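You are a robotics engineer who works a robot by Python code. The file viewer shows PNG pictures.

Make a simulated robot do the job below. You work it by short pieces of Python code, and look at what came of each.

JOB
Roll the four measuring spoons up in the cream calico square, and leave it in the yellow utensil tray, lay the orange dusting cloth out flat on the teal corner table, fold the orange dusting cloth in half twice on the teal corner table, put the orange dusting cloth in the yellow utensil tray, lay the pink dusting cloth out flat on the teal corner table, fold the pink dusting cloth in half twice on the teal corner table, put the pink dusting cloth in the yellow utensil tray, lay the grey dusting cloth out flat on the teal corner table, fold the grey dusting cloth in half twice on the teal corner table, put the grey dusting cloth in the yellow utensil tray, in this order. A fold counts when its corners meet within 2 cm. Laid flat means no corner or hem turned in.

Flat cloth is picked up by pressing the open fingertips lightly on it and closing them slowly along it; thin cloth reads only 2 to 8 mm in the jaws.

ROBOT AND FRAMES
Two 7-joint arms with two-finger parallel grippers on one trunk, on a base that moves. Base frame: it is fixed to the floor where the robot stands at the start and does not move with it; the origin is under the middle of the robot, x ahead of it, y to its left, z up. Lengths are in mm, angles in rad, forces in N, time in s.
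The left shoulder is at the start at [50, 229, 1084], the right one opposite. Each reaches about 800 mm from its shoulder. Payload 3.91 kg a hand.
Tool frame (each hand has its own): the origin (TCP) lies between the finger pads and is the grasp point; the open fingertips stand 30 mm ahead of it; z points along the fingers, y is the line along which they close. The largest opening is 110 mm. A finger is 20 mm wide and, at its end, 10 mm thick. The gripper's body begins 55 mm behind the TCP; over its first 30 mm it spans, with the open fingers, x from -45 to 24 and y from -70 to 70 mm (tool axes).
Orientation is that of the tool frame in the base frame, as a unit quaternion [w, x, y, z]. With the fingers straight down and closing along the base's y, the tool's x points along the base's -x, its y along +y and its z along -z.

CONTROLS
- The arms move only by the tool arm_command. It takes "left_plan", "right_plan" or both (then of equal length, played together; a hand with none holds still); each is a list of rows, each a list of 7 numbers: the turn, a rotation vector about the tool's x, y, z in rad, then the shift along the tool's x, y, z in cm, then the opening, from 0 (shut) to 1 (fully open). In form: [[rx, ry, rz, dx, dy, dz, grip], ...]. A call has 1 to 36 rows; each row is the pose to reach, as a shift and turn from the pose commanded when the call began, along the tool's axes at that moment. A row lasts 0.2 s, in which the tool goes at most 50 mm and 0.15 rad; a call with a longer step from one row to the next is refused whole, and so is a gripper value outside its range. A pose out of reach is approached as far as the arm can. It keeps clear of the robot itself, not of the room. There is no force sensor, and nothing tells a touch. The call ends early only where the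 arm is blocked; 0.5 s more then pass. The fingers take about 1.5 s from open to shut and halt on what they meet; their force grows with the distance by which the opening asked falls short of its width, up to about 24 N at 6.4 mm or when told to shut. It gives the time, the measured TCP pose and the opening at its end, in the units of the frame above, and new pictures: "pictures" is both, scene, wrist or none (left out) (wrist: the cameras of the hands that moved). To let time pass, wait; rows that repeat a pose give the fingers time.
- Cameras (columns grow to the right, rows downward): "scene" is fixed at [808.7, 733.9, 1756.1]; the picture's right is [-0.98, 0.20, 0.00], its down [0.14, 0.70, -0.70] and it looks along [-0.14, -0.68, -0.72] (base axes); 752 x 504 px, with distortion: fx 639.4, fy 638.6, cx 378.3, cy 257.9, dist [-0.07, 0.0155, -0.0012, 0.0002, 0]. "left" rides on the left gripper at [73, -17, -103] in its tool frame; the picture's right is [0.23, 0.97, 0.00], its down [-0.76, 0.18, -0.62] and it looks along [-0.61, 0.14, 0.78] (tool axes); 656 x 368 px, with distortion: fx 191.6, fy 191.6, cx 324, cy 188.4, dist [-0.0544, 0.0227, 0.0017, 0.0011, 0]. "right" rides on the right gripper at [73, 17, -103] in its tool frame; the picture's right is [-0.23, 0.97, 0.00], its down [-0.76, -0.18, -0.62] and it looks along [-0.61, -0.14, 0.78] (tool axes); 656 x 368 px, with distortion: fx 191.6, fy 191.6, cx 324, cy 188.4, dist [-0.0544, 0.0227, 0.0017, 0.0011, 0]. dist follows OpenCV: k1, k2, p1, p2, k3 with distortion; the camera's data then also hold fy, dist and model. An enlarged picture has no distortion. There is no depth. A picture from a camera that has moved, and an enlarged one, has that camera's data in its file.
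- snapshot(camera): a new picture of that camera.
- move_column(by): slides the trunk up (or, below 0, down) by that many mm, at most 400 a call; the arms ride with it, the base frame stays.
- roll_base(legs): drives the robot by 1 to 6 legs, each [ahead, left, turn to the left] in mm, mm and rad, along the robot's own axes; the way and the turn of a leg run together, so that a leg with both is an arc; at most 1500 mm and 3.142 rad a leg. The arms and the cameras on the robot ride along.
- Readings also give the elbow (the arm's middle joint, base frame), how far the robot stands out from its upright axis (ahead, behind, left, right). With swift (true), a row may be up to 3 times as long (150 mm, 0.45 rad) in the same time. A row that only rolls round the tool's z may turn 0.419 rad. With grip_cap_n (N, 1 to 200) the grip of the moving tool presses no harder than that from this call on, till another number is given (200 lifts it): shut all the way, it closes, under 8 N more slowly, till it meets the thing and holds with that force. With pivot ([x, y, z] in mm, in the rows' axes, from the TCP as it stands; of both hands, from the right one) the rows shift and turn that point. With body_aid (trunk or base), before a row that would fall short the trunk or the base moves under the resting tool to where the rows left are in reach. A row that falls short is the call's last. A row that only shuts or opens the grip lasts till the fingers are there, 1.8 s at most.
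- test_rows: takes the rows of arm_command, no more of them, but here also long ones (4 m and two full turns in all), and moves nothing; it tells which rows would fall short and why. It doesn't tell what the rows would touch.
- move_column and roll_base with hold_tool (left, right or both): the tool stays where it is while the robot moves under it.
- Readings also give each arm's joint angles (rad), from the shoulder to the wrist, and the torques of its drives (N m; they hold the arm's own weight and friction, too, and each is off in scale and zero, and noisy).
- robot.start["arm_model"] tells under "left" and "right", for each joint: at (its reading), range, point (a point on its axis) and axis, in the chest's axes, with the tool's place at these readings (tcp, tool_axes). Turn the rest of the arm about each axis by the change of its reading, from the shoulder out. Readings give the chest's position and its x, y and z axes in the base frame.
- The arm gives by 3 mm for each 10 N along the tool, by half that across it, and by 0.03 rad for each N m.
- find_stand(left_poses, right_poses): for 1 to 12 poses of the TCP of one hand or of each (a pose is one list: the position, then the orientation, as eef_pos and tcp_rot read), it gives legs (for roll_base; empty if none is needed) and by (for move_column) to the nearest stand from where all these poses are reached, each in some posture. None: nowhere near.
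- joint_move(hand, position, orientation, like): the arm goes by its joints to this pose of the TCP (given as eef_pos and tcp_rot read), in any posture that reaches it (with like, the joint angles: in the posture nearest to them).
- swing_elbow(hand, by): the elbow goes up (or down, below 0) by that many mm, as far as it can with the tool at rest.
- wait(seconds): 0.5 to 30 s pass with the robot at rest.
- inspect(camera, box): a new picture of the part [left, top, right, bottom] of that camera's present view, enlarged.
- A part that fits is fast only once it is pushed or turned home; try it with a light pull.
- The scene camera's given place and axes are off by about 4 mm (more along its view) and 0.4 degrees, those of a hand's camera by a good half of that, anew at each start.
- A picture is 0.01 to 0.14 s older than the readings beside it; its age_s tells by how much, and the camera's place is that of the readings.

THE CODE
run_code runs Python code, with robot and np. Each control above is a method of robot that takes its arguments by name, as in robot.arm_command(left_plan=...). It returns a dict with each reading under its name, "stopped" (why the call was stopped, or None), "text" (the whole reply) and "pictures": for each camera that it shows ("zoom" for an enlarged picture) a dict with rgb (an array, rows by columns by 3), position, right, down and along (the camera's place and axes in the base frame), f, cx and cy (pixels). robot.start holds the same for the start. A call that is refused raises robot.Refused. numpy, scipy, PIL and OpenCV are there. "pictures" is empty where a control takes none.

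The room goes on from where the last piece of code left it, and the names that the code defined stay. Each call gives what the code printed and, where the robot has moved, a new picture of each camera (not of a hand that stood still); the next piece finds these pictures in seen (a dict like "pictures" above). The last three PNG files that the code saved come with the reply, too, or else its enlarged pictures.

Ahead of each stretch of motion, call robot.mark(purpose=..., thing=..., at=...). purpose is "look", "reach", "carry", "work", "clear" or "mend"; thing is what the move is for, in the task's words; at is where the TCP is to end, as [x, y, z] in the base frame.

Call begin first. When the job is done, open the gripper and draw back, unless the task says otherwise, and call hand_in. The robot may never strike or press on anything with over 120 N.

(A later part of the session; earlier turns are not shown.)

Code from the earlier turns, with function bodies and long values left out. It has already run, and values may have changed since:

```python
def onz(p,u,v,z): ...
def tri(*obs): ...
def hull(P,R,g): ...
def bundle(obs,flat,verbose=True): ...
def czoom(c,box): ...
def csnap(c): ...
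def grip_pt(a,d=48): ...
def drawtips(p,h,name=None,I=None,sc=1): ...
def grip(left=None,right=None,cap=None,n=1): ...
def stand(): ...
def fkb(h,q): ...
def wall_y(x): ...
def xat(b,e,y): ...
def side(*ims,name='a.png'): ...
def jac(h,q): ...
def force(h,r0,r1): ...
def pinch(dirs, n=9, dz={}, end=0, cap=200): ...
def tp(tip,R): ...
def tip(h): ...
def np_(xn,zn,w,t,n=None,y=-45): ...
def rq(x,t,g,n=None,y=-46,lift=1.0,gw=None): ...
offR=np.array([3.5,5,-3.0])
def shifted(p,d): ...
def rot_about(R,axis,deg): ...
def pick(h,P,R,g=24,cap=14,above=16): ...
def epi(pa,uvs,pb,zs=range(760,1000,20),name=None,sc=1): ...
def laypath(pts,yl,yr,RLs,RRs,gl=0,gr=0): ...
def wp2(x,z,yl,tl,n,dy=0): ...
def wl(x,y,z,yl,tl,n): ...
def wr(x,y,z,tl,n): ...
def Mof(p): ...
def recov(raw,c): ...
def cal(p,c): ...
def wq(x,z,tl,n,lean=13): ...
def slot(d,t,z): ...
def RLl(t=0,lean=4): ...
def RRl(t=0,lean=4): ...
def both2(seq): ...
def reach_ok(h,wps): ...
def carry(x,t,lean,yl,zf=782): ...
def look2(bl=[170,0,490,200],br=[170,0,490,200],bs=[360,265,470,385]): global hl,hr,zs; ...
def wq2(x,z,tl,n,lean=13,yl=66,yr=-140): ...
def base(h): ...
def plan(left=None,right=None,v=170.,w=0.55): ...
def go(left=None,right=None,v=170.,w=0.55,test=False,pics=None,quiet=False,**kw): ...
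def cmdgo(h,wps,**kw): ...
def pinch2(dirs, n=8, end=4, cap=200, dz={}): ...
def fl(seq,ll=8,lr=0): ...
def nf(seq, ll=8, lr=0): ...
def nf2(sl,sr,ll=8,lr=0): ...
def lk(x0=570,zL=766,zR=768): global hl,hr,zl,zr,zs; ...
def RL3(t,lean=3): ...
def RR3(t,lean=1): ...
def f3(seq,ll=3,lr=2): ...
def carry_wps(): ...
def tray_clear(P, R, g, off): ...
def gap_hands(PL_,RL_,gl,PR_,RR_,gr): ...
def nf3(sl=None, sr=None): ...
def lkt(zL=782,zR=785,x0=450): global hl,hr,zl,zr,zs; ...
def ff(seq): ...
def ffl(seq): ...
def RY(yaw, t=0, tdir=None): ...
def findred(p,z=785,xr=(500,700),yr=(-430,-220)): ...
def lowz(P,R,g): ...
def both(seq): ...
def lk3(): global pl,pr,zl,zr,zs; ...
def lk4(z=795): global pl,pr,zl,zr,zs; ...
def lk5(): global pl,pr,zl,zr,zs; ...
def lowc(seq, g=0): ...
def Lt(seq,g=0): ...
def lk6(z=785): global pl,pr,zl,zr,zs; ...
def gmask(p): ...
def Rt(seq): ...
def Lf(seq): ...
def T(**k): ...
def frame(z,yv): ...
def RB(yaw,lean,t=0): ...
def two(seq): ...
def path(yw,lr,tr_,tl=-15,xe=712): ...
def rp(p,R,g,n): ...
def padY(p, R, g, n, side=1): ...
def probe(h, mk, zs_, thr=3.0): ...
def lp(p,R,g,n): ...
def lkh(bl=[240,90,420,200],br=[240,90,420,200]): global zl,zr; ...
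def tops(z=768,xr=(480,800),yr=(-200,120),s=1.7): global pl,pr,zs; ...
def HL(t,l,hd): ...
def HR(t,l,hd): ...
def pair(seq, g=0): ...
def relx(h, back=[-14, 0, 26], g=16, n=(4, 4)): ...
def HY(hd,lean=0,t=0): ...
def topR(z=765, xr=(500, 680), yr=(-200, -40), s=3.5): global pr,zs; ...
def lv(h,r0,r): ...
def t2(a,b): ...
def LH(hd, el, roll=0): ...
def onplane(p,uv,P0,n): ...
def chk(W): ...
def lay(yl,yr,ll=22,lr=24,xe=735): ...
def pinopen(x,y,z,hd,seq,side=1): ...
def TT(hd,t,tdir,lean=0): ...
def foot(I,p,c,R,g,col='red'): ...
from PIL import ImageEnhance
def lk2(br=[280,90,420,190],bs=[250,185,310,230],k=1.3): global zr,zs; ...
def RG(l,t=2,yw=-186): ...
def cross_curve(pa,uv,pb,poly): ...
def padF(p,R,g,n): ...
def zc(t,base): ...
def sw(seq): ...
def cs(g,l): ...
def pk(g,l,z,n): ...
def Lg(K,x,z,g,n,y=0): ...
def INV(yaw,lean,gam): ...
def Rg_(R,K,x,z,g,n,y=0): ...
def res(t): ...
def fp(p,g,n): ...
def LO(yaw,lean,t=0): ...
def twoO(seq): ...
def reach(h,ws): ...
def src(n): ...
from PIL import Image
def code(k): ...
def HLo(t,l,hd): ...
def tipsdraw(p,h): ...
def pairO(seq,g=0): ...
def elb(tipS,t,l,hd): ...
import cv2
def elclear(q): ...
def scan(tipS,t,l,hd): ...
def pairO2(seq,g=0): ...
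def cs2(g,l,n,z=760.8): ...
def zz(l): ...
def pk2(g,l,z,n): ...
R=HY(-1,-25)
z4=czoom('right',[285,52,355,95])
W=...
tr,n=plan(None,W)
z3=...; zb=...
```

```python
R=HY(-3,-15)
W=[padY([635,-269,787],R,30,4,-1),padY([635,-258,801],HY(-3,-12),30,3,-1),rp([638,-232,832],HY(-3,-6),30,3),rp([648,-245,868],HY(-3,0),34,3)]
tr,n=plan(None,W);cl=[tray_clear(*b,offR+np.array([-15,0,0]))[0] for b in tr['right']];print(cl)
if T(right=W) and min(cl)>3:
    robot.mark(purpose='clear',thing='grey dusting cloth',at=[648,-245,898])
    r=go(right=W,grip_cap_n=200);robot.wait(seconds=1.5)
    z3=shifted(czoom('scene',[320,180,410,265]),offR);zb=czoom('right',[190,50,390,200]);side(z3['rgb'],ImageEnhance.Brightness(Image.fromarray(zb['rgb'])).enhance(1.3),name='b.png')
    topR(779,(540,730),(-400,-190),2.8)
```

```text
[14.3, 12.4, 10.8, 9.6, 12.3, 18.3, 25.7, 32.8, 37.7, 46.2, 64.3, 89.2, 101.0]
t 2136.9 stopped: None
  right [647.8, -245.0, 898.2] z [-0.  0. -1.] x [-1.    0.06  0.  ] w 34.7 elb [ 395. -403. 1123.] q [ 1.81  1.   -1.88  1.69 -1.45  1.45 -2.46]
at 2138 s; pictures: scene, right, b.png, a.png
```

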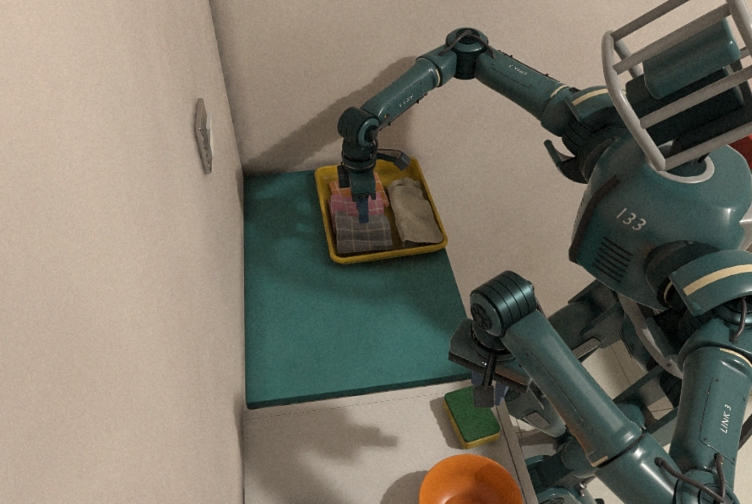

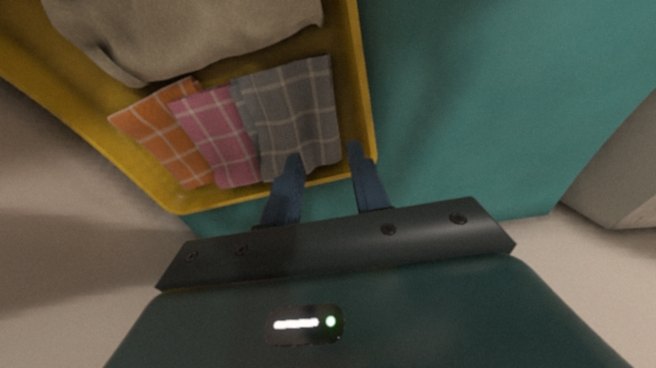

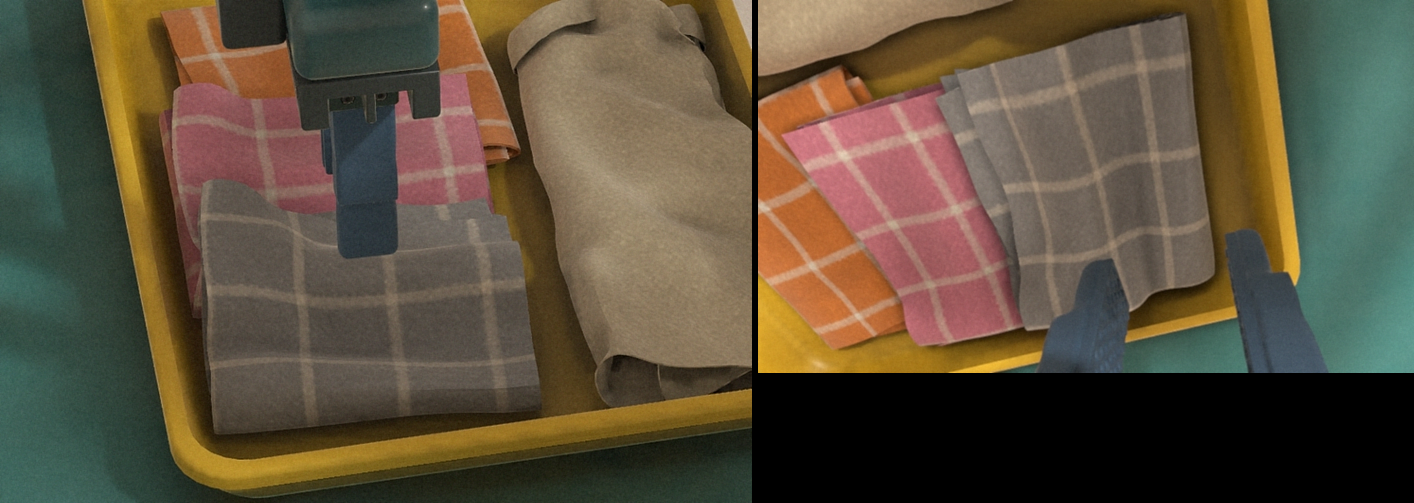

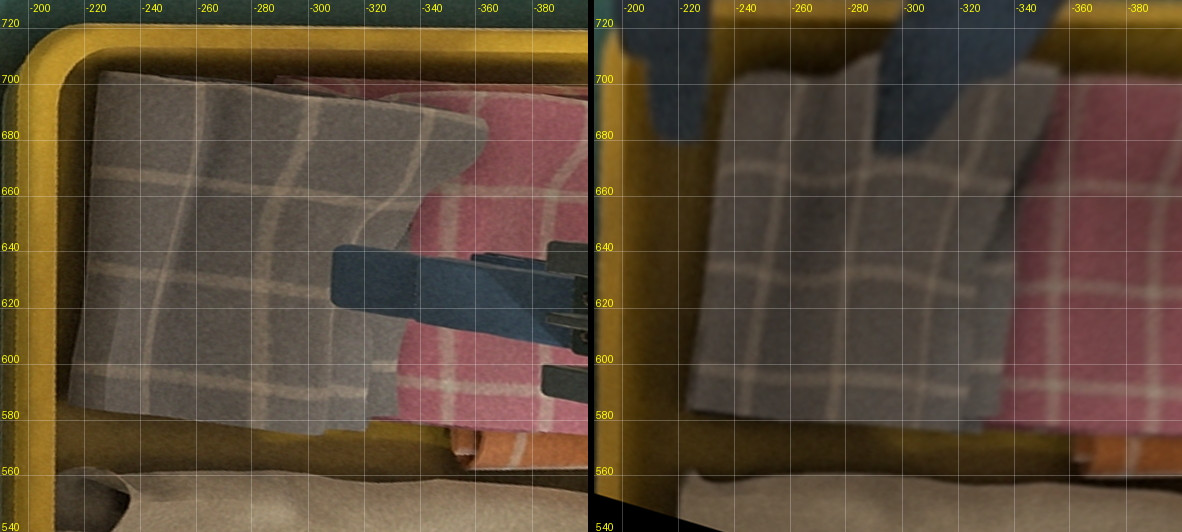

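```python
za=shifted(czoom('scene',[368,205,390,222]),offR);zc_=czoom('right',[222,66,262,108])
E_=lambda p,k=1.5: ImageEnhance.Contrast(ImageEnhance.Brightness(Image.fromarray(p['rgb'])).enhance(k)).enhance(1.4)
side(E_(za),E_(zc_),name='a.png')
zd=shifted(czoom('scene',[335,205,360,226]),offR);ze=czoom('right',[245,150,300,195]);side(E_(zd),E_(ze),name='b.png')
print(za['rgb'].shape,zc_['rgb'].shape,zd['rgb'].shape,ze['rgb'].shape)
a=tri((z3,518,241),(zb,955-758,69));b=tri((z3,507,215),(zb,941-758,77));c=tri((z3,488,200),(zb,938-758,98));print(a,b,c)
```

```text
(503, 752, 3) (373, 656, 3) (503, 752, 3) (373, 656, 3)
(array([ 572.51557709, -327.00843776,  759.80374396]), [3.0, 3.0]) (array([ 574.70751933, -330.80941688,  770.0805725 ]), [1.5, 1.5]) (array([ 581.4545529 , -333.75236147,  776.59526815]), [1.3, 1.3])
at 2138 s; pictures: a.png, b.png
```

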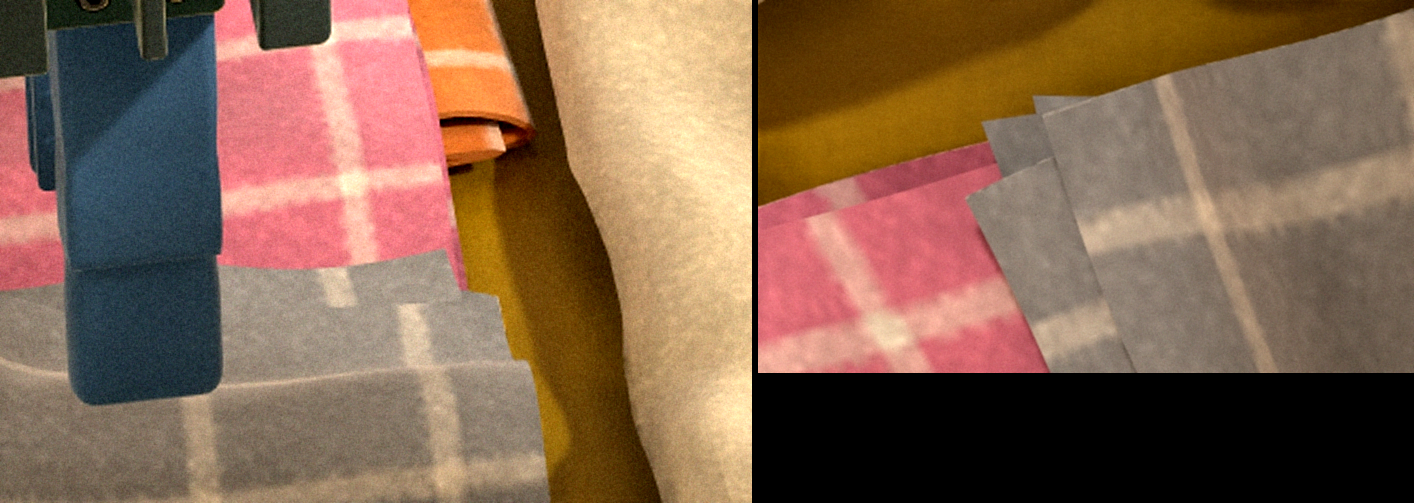

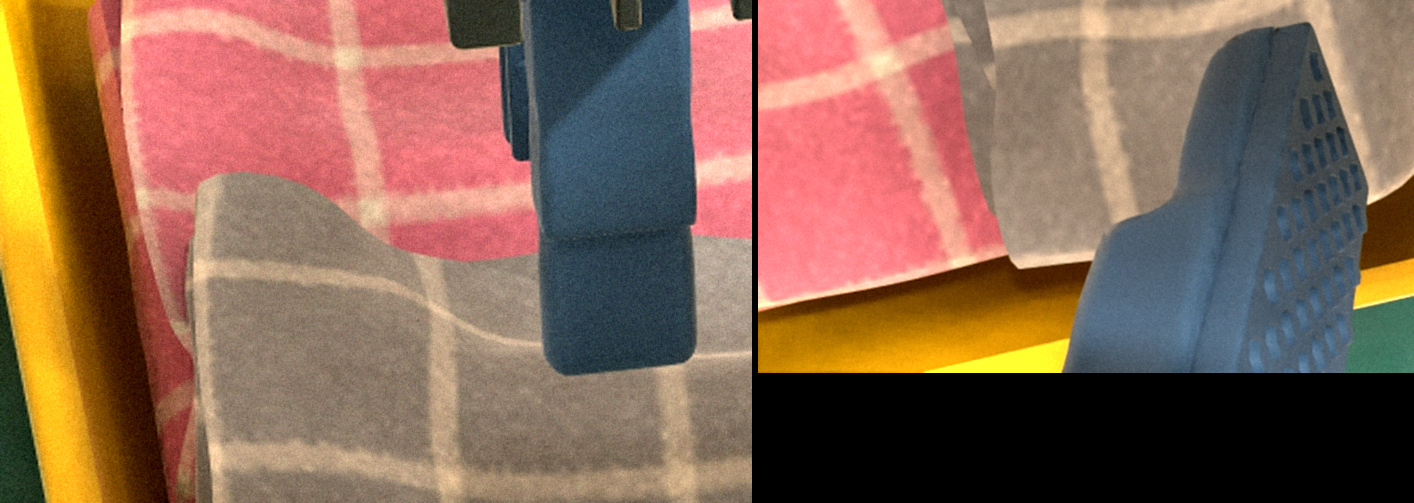

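```python
top=tri((za,498,296),(zc_,282,114));bot=tri((za,447,251),(zc_,209,198));print(top,bot)
c2=tri((za,466,292),(zc_,225,121));c3=tri((za,528,360),(zc_,276,96));print(c2,c3)
pts4=[top[0],bot[0],onz(zc_,225,121,774),onz(zc_,276,96,776)]
print(np.round(pts4));print(np.round([[np.linalg.norm(p-q) for q in pts4] for p in pts4]))
print('far top',tri((zd,200,182),(ze,258,267)))
print('far bottom',[ (np.round(onz(zd,190,238,z)),np.round(onz(ze,238,212,z))) for z in(778,782,786)])
```

```text
(array([ 576.47316037, -320.23940611,  778.89867661]), [0.7, 0.7]) (array([ 581.59035557, -335.25879748,  776.09644817]), [1.1, 1.1])
(array([ 576.844269  , -333.27752404,  767.74315664]), [1.1, 1.1]) (array([ 572.52502669, -327.12962045,  759.67335925]), [3.1, 3.1])
[[ 576. -320.  779.]
 [ 582. -335.  776.]
 [ 576. -330.  774.]
 [ 575. -321.  776.]]
[[ 0. 16. 11.  3.]
 [16.  0.  8. 15.]
 [11.  8.  0.  9.]
 [ 3. 15.  9.  0.]]
far top (array([ 691.00885347, -339.89892001,  801.72003972]), [2.2, 2.2])
far bottom [(array([ 691., -351.,  778.]), array([ 695., -354.,  778.])), (array([ 691., -347.,  782.]), array([ 693., -352.,  782.])), (array([ 692., -342.,  786.]), array([ 691., -349.,  786.]))]
at 2138 s; pictures: none, as the robot has not moved
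```

```python
R=HY(-5,0)
W0=[rp([672,-310,835],R,10,4),rp([680,-329,808],R,3,3)]
W1=[rp([681,-332,788],R,3,2),rp([681,-333,775],R,3,3),rp([681,-333,775],R,3,2)]
tr,n=plan(None,W0+W1);hs=np.vstack([hull(*b)[0] for b in tr['right']]);print(np.round(hs.max(0)))
if T(right=W0+W1):
    robot.mark(purpose='work',thing='grey dusting cloth',at=[681,-333,807])
    r0=go(right=W0,grip_cap_n=200,quiet=True)
    r1=go(right=W1,quiet=True);lv('right',r0,r1)
    robot.mark(purpose='clear',thing='grey dusting cloth',at=[650,-275,915])
    r=go(right=[rp([681,-333,808],R,6,3),rp([668,-310,850],R,40,3),rp([650,-275,885],HY(-3,0),70,3)],grip_cap_n=200);robot.wait(seconds=2)
    z3=shifted(czoom('scene',[320,165,410,260]),offR);zb=czoom('right',[190,50,390,200]);side(z3['rgb'],ImageEnhance.Brightness(Image.fromarray(zb['rgb'])).enhance(1.3),name='b.png')
    topR(779,(540,730),(-400,-190),2.8)
```

```text
[ 692. -232.  863.]
  lean 0.24 centre z 776.70  +y finger 776.72  -y finger 776.68  F 4.4
t 2144.1 stopped: None
  right [649.6, -274.2, 915.2] z [-0. -0. -1.] x [-1.    0.06  0.  ] w 69.5 elb [ 383. -411. 1124.] q [ 1.82  1.04 -1.85  1.65 -1.45  1.5  -2.54]
at 2146 s; pictures: scene, right, b.png, a.png
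```

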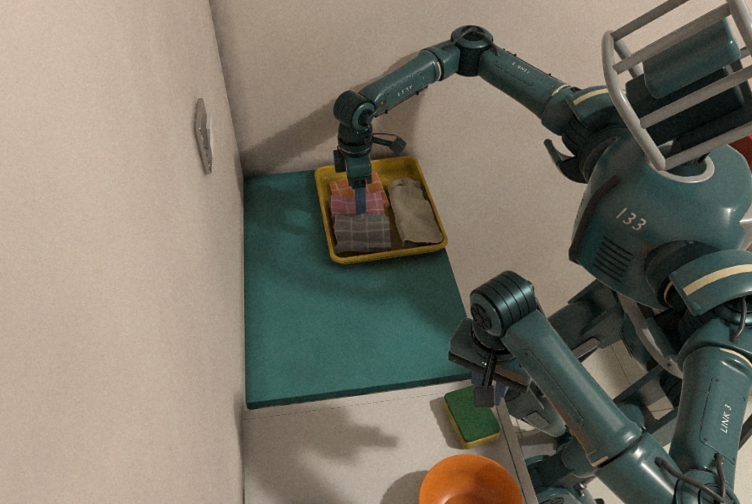

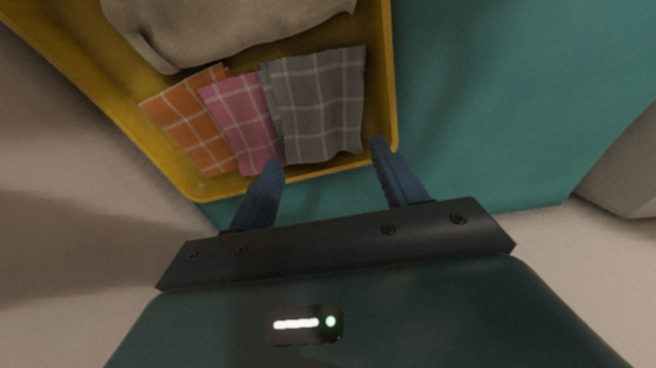

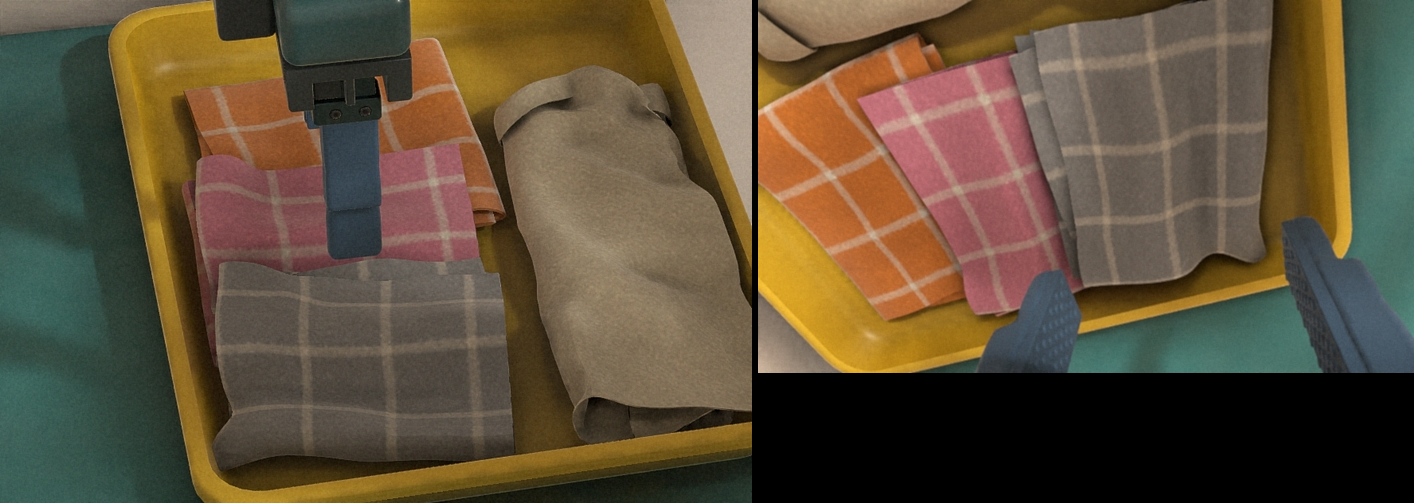

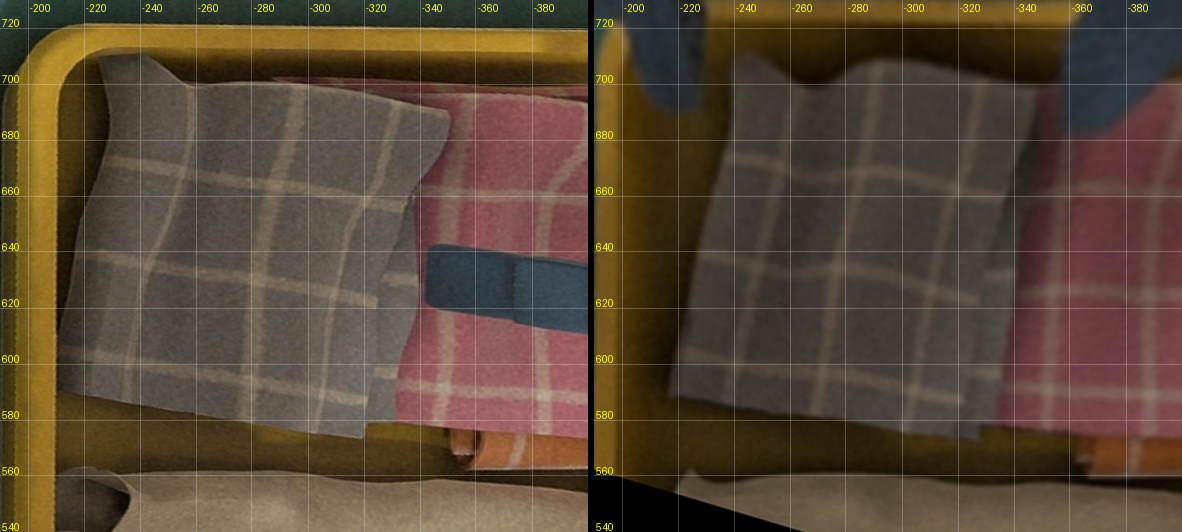

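```python
za=shifted(czoom('scene',[368,205,390,222]),offR);zc_=czoom('right',[246,48,290,92])
zd=shifted(czoom('scene',[322,200,347,221]),offR);ze=czoom('right',[262,138,312,180])
side(E_(za),E_(zc_),name='a.png');side(E_(zd),E_(ze),name='b.png')
zt=czoom('scene',[305,150,455,270]);Image.fromarray(zt['rgb']).save('c.png')
```

```text
at 2146 s; pictures: a.png, b.png, c.png
```

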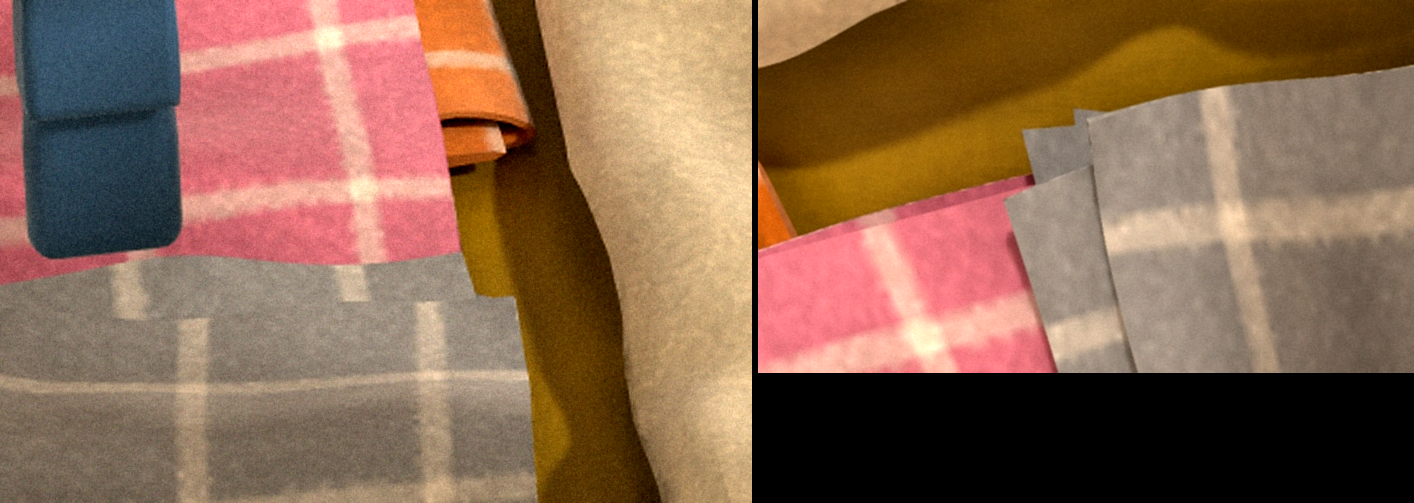

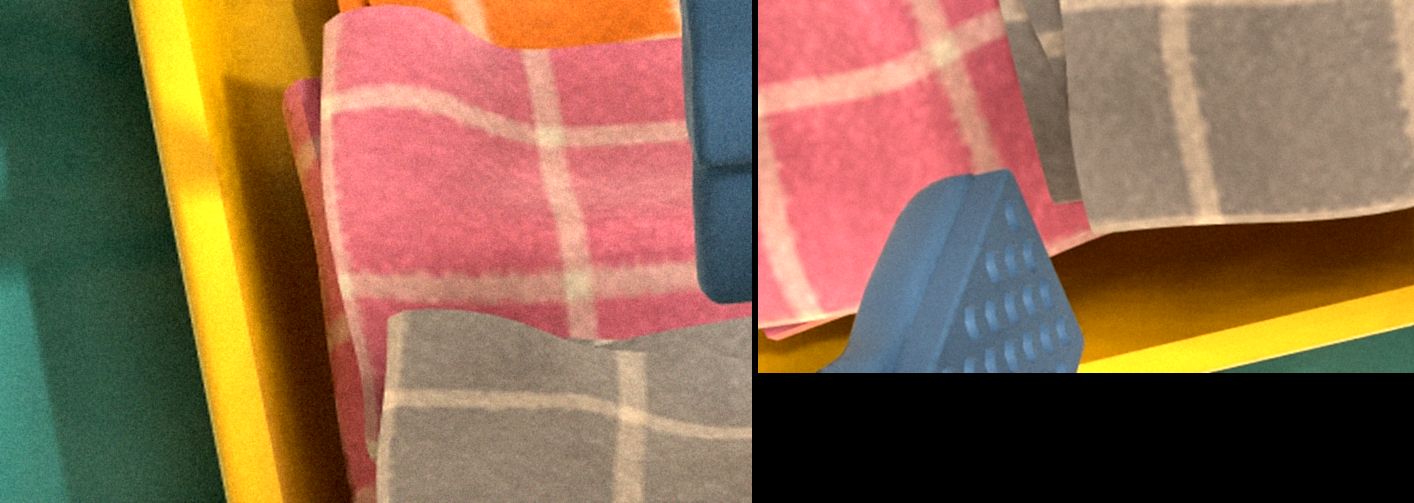

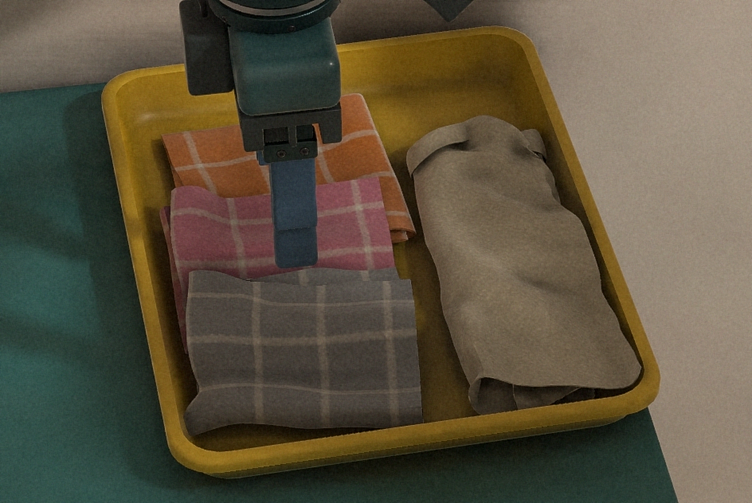

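```python
top=tri((za,515,296),(zc_,329,119));bot=tri((za,461,252),(zc_,246,199))
pts4=[top[0],bot[0],onz(zc_,264,129,774),onz(zc_,316,109,776)];print(np.round(pts4),top[1],bot[1]);print(np.round([[np.linalg.norm(p-q) for q in pts4] for p in pts4]))
ft=tri((zd,388,319),(ze,335,234));fb=onz(ze,296,203,780);print(ft,np.round(fb),round(np.linalg.norm(ft[0]-fb)))
W=dict(right=[rp([610,-250,935],HY(-6,0),95,5),rp([540,-225,985],HY(-10,0),110,6)],left=[lp([540,290,995],HLo(0,4,-42),110,11)])
chk(W)
if go(**W,test=True):
    robot.mark(purpose='clear',thing='yellow utensil tray',at=[540,-225,1015])
    r=go(**W,grip_cap_n=200);robot.wait(seconds=2)
    zt=czoom('scene',[305,150,455,270]);Image.fromarray(zt['rgb']).save('c.png')
    zr=czoom('right',[170,70,380,215]);Image.fromarray(zr['rgb']).save('b.png')
    side(robot.start['pictures']['scene']['rgb'] if 'pictures' in robot.start else robot.start['scene']['rgb'],csnap('scene')['rgb'],name='a.png')
```

```text
[[ 574. -317.  781.]
 [ 579. -333.  777.]
 [ 573. -328.  774.]
 [ 573. -319.  776.]] [0.5, 0.5] [0.5, 0.5]
[[ 0. 17. 13.  6.]
 [17.  0.  8. 15.]
 [13.  8.  0.  9.]
 [ 6. 15.  9.  0.]]
(array([ 692.85569673, -342.51244714,  786.99749841]), [2.2, 2.2]) [ 691. -351.  780.] 11
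tip distance 525..579, least gap 374
left rows 11 min tip z 975 body z 1059 max x 658 y 209..393
right rows 11 min tip z 891 body z 976 max x 695 y -345..-152
every row is in reach
t 2148.8 stopped: None
  left [541.2, 291.9, 1024.6] z [-0.05 -0.05 -1.  ] x [ 0.67  0.74 -0.07] w 109.9 elb [ 431.  559. 1114.] q [ 1.7   1.02 -1.26  2.12 -1.21  1.86  2.06]
  right [540.4, -224.2, 1015.0] z [-0.  0. -1.] x [-0.99  0.17  0.  ] w 109.9 elb [ 331. -431. 1147.] q [ 2.08  1.19 -1.75  2.07 -1.26  1.74 -2.13]
at 2151 s; pictures: scene, right, left, c.png, b.png, a.png
```

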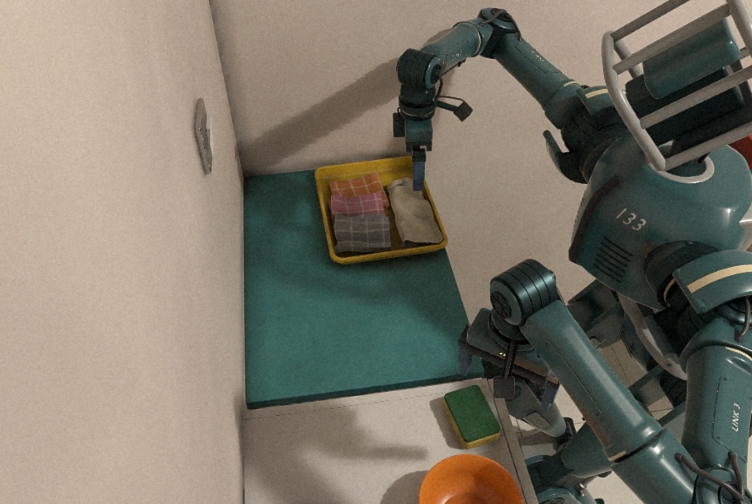

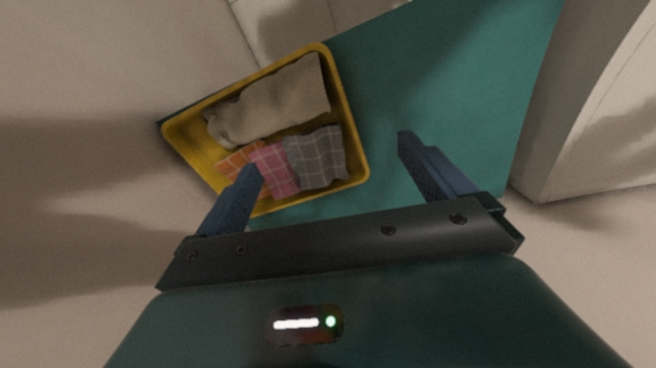

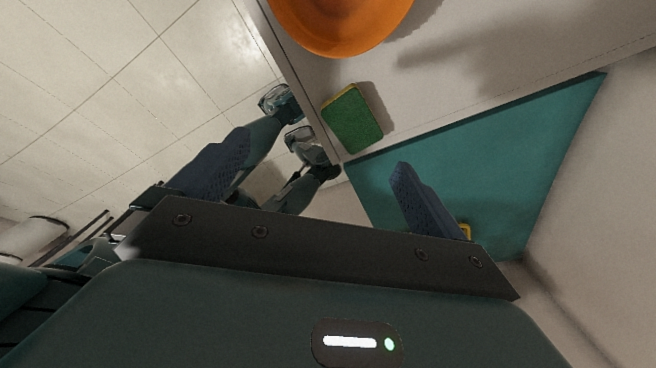

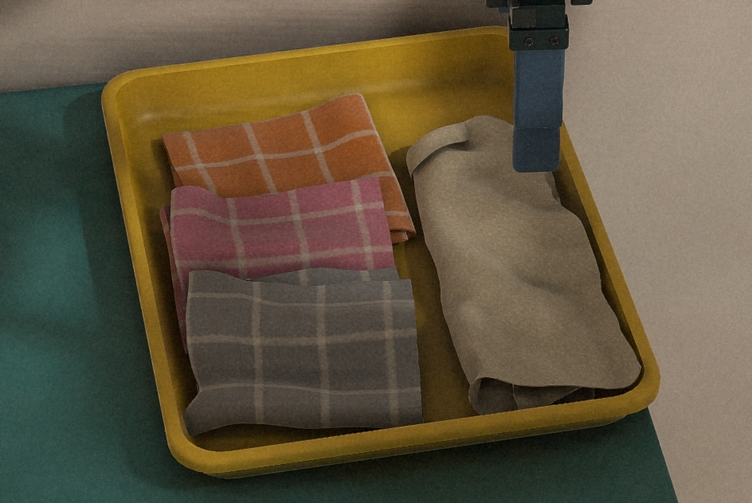

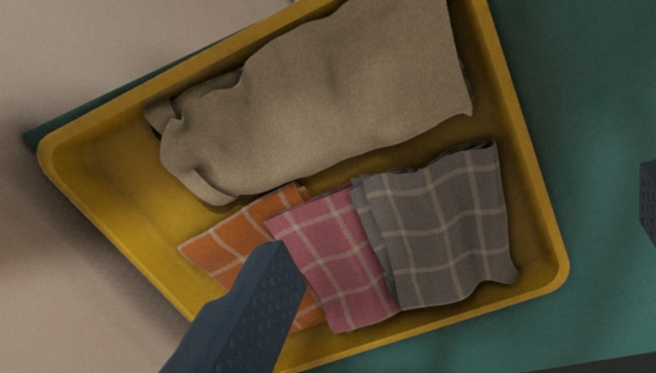

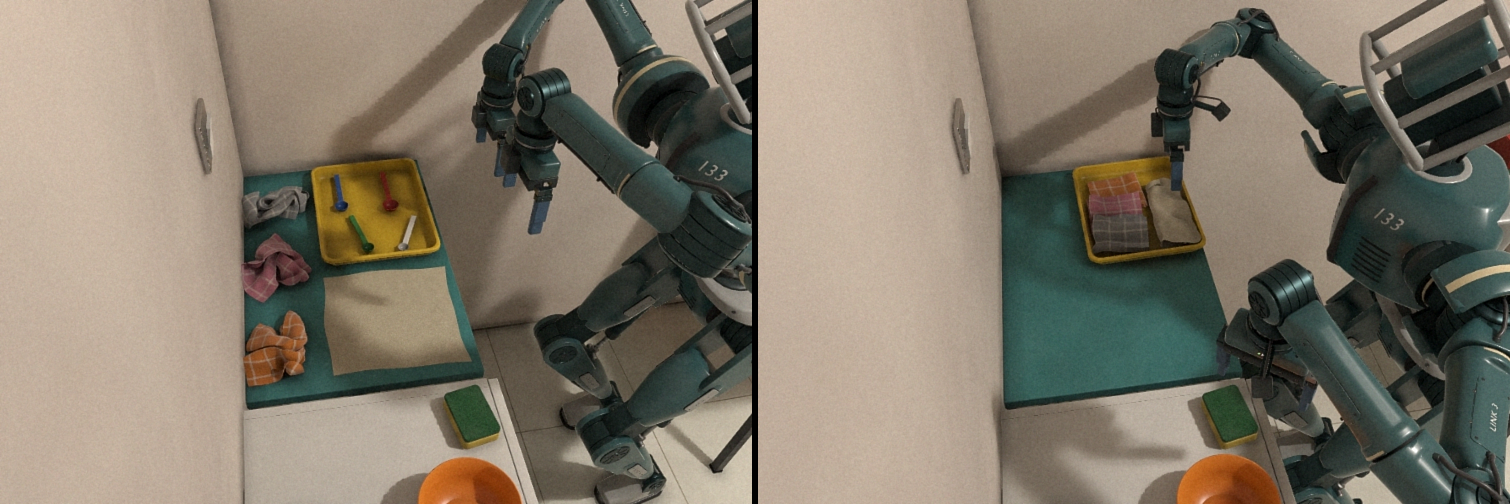

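```python
p0=robot.start['pictures']['scene'] if 'pictures' in robot.start else robot.start['scene'];p1=csnap('scene')
def bowlfit(rgb):
    a=rgb.astype(float);m=((a[...,0]>1.45*a[...,1])&(a[...,0]>2.4*a[...,2])&(a[...,0]>80)).astype(np.uint8);m[:440]=0;m[:,560:]=0
    m=cv2.morphologyEx(m,cv2.MORPH_CLOSE,np.ones((5,5),np.uint8))
    c=max(cv2.findContours(m,cv2.RETR_EXTERNAL,cv2.CHAIN_APPROX_NONE)[0],key=len)[:,0,:];c=c[c[:,1]<501]
    q=np.array([onz(p1,u,v,865) for u,v in c])[:,:2];s=np.linalg.lstsq(np.c_[2*q,np.ones(len(q))],(q**2).sum(1),rcond=None)[0]
    return np.round(s[:2],1),round(np.sqrt(s[2]+s[0]**2+s[1]**2),1),c[:,1].min()
def sponge(rgb):
    a=rgb.astype(float);m=(a[...,1]>1.25*a[...,0])&(a[...,1]>1.6*a[...,2]);m[:380]=0;m[455:]=0;m[:,:438]=0;m[:,505:]=0
    v,u=np.nonzero(m);return np.round(onz(p1,u.mean(),v.mean(),840),1),len(u)
print(bowlfit(p0['rgb']),bowlfit(p1['rgb']));print(sponge(p0['rgb']),sponge(p1['rgb']))
cr=lambda rgb,b: np.array(Image.fromarray(rgb).crop(b).resize(((b[2]-b[0])*4,(b[3]-b[1])*4),Image.LANCZOS))
side(cr(p0['rgb'],(400,375,545,504)),cr(p1['rgb'],(400,375,545,504)),name='a.png')
side(cr(p0['rgb'],(300,150,460,275)),cr(p1['rgb'],(300,150,460,275)),name='b.png')
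```

```text
(array([605. , 384.4]), np.float64(68.4), np.int32(458)) (array([602.7, 381.7]), np.float64(70.6), np.int32(454))
(array([553.3, 232.7, 840. ]), 998) (array([551.7, 231.6, 840. ]), 1085)
at 2151 s; pictures: a.png, b.png
```

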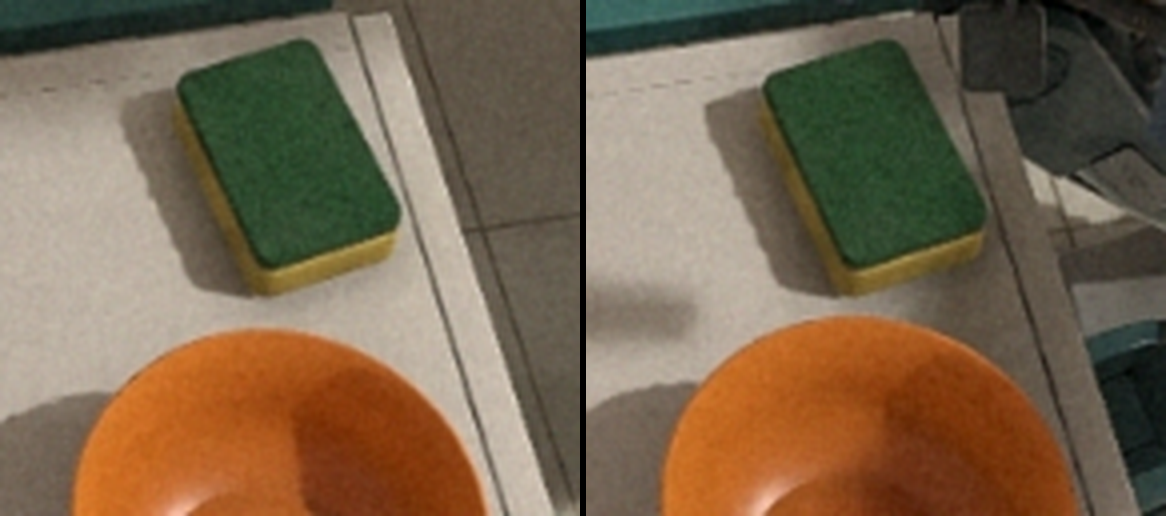

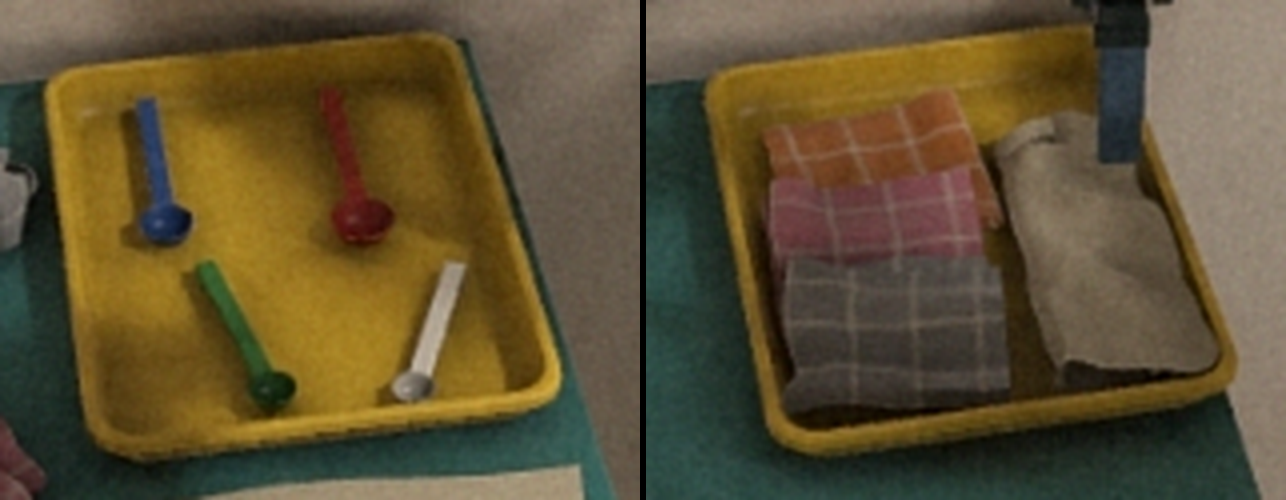

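Request:
hand_in()

```text
Handed in.
```

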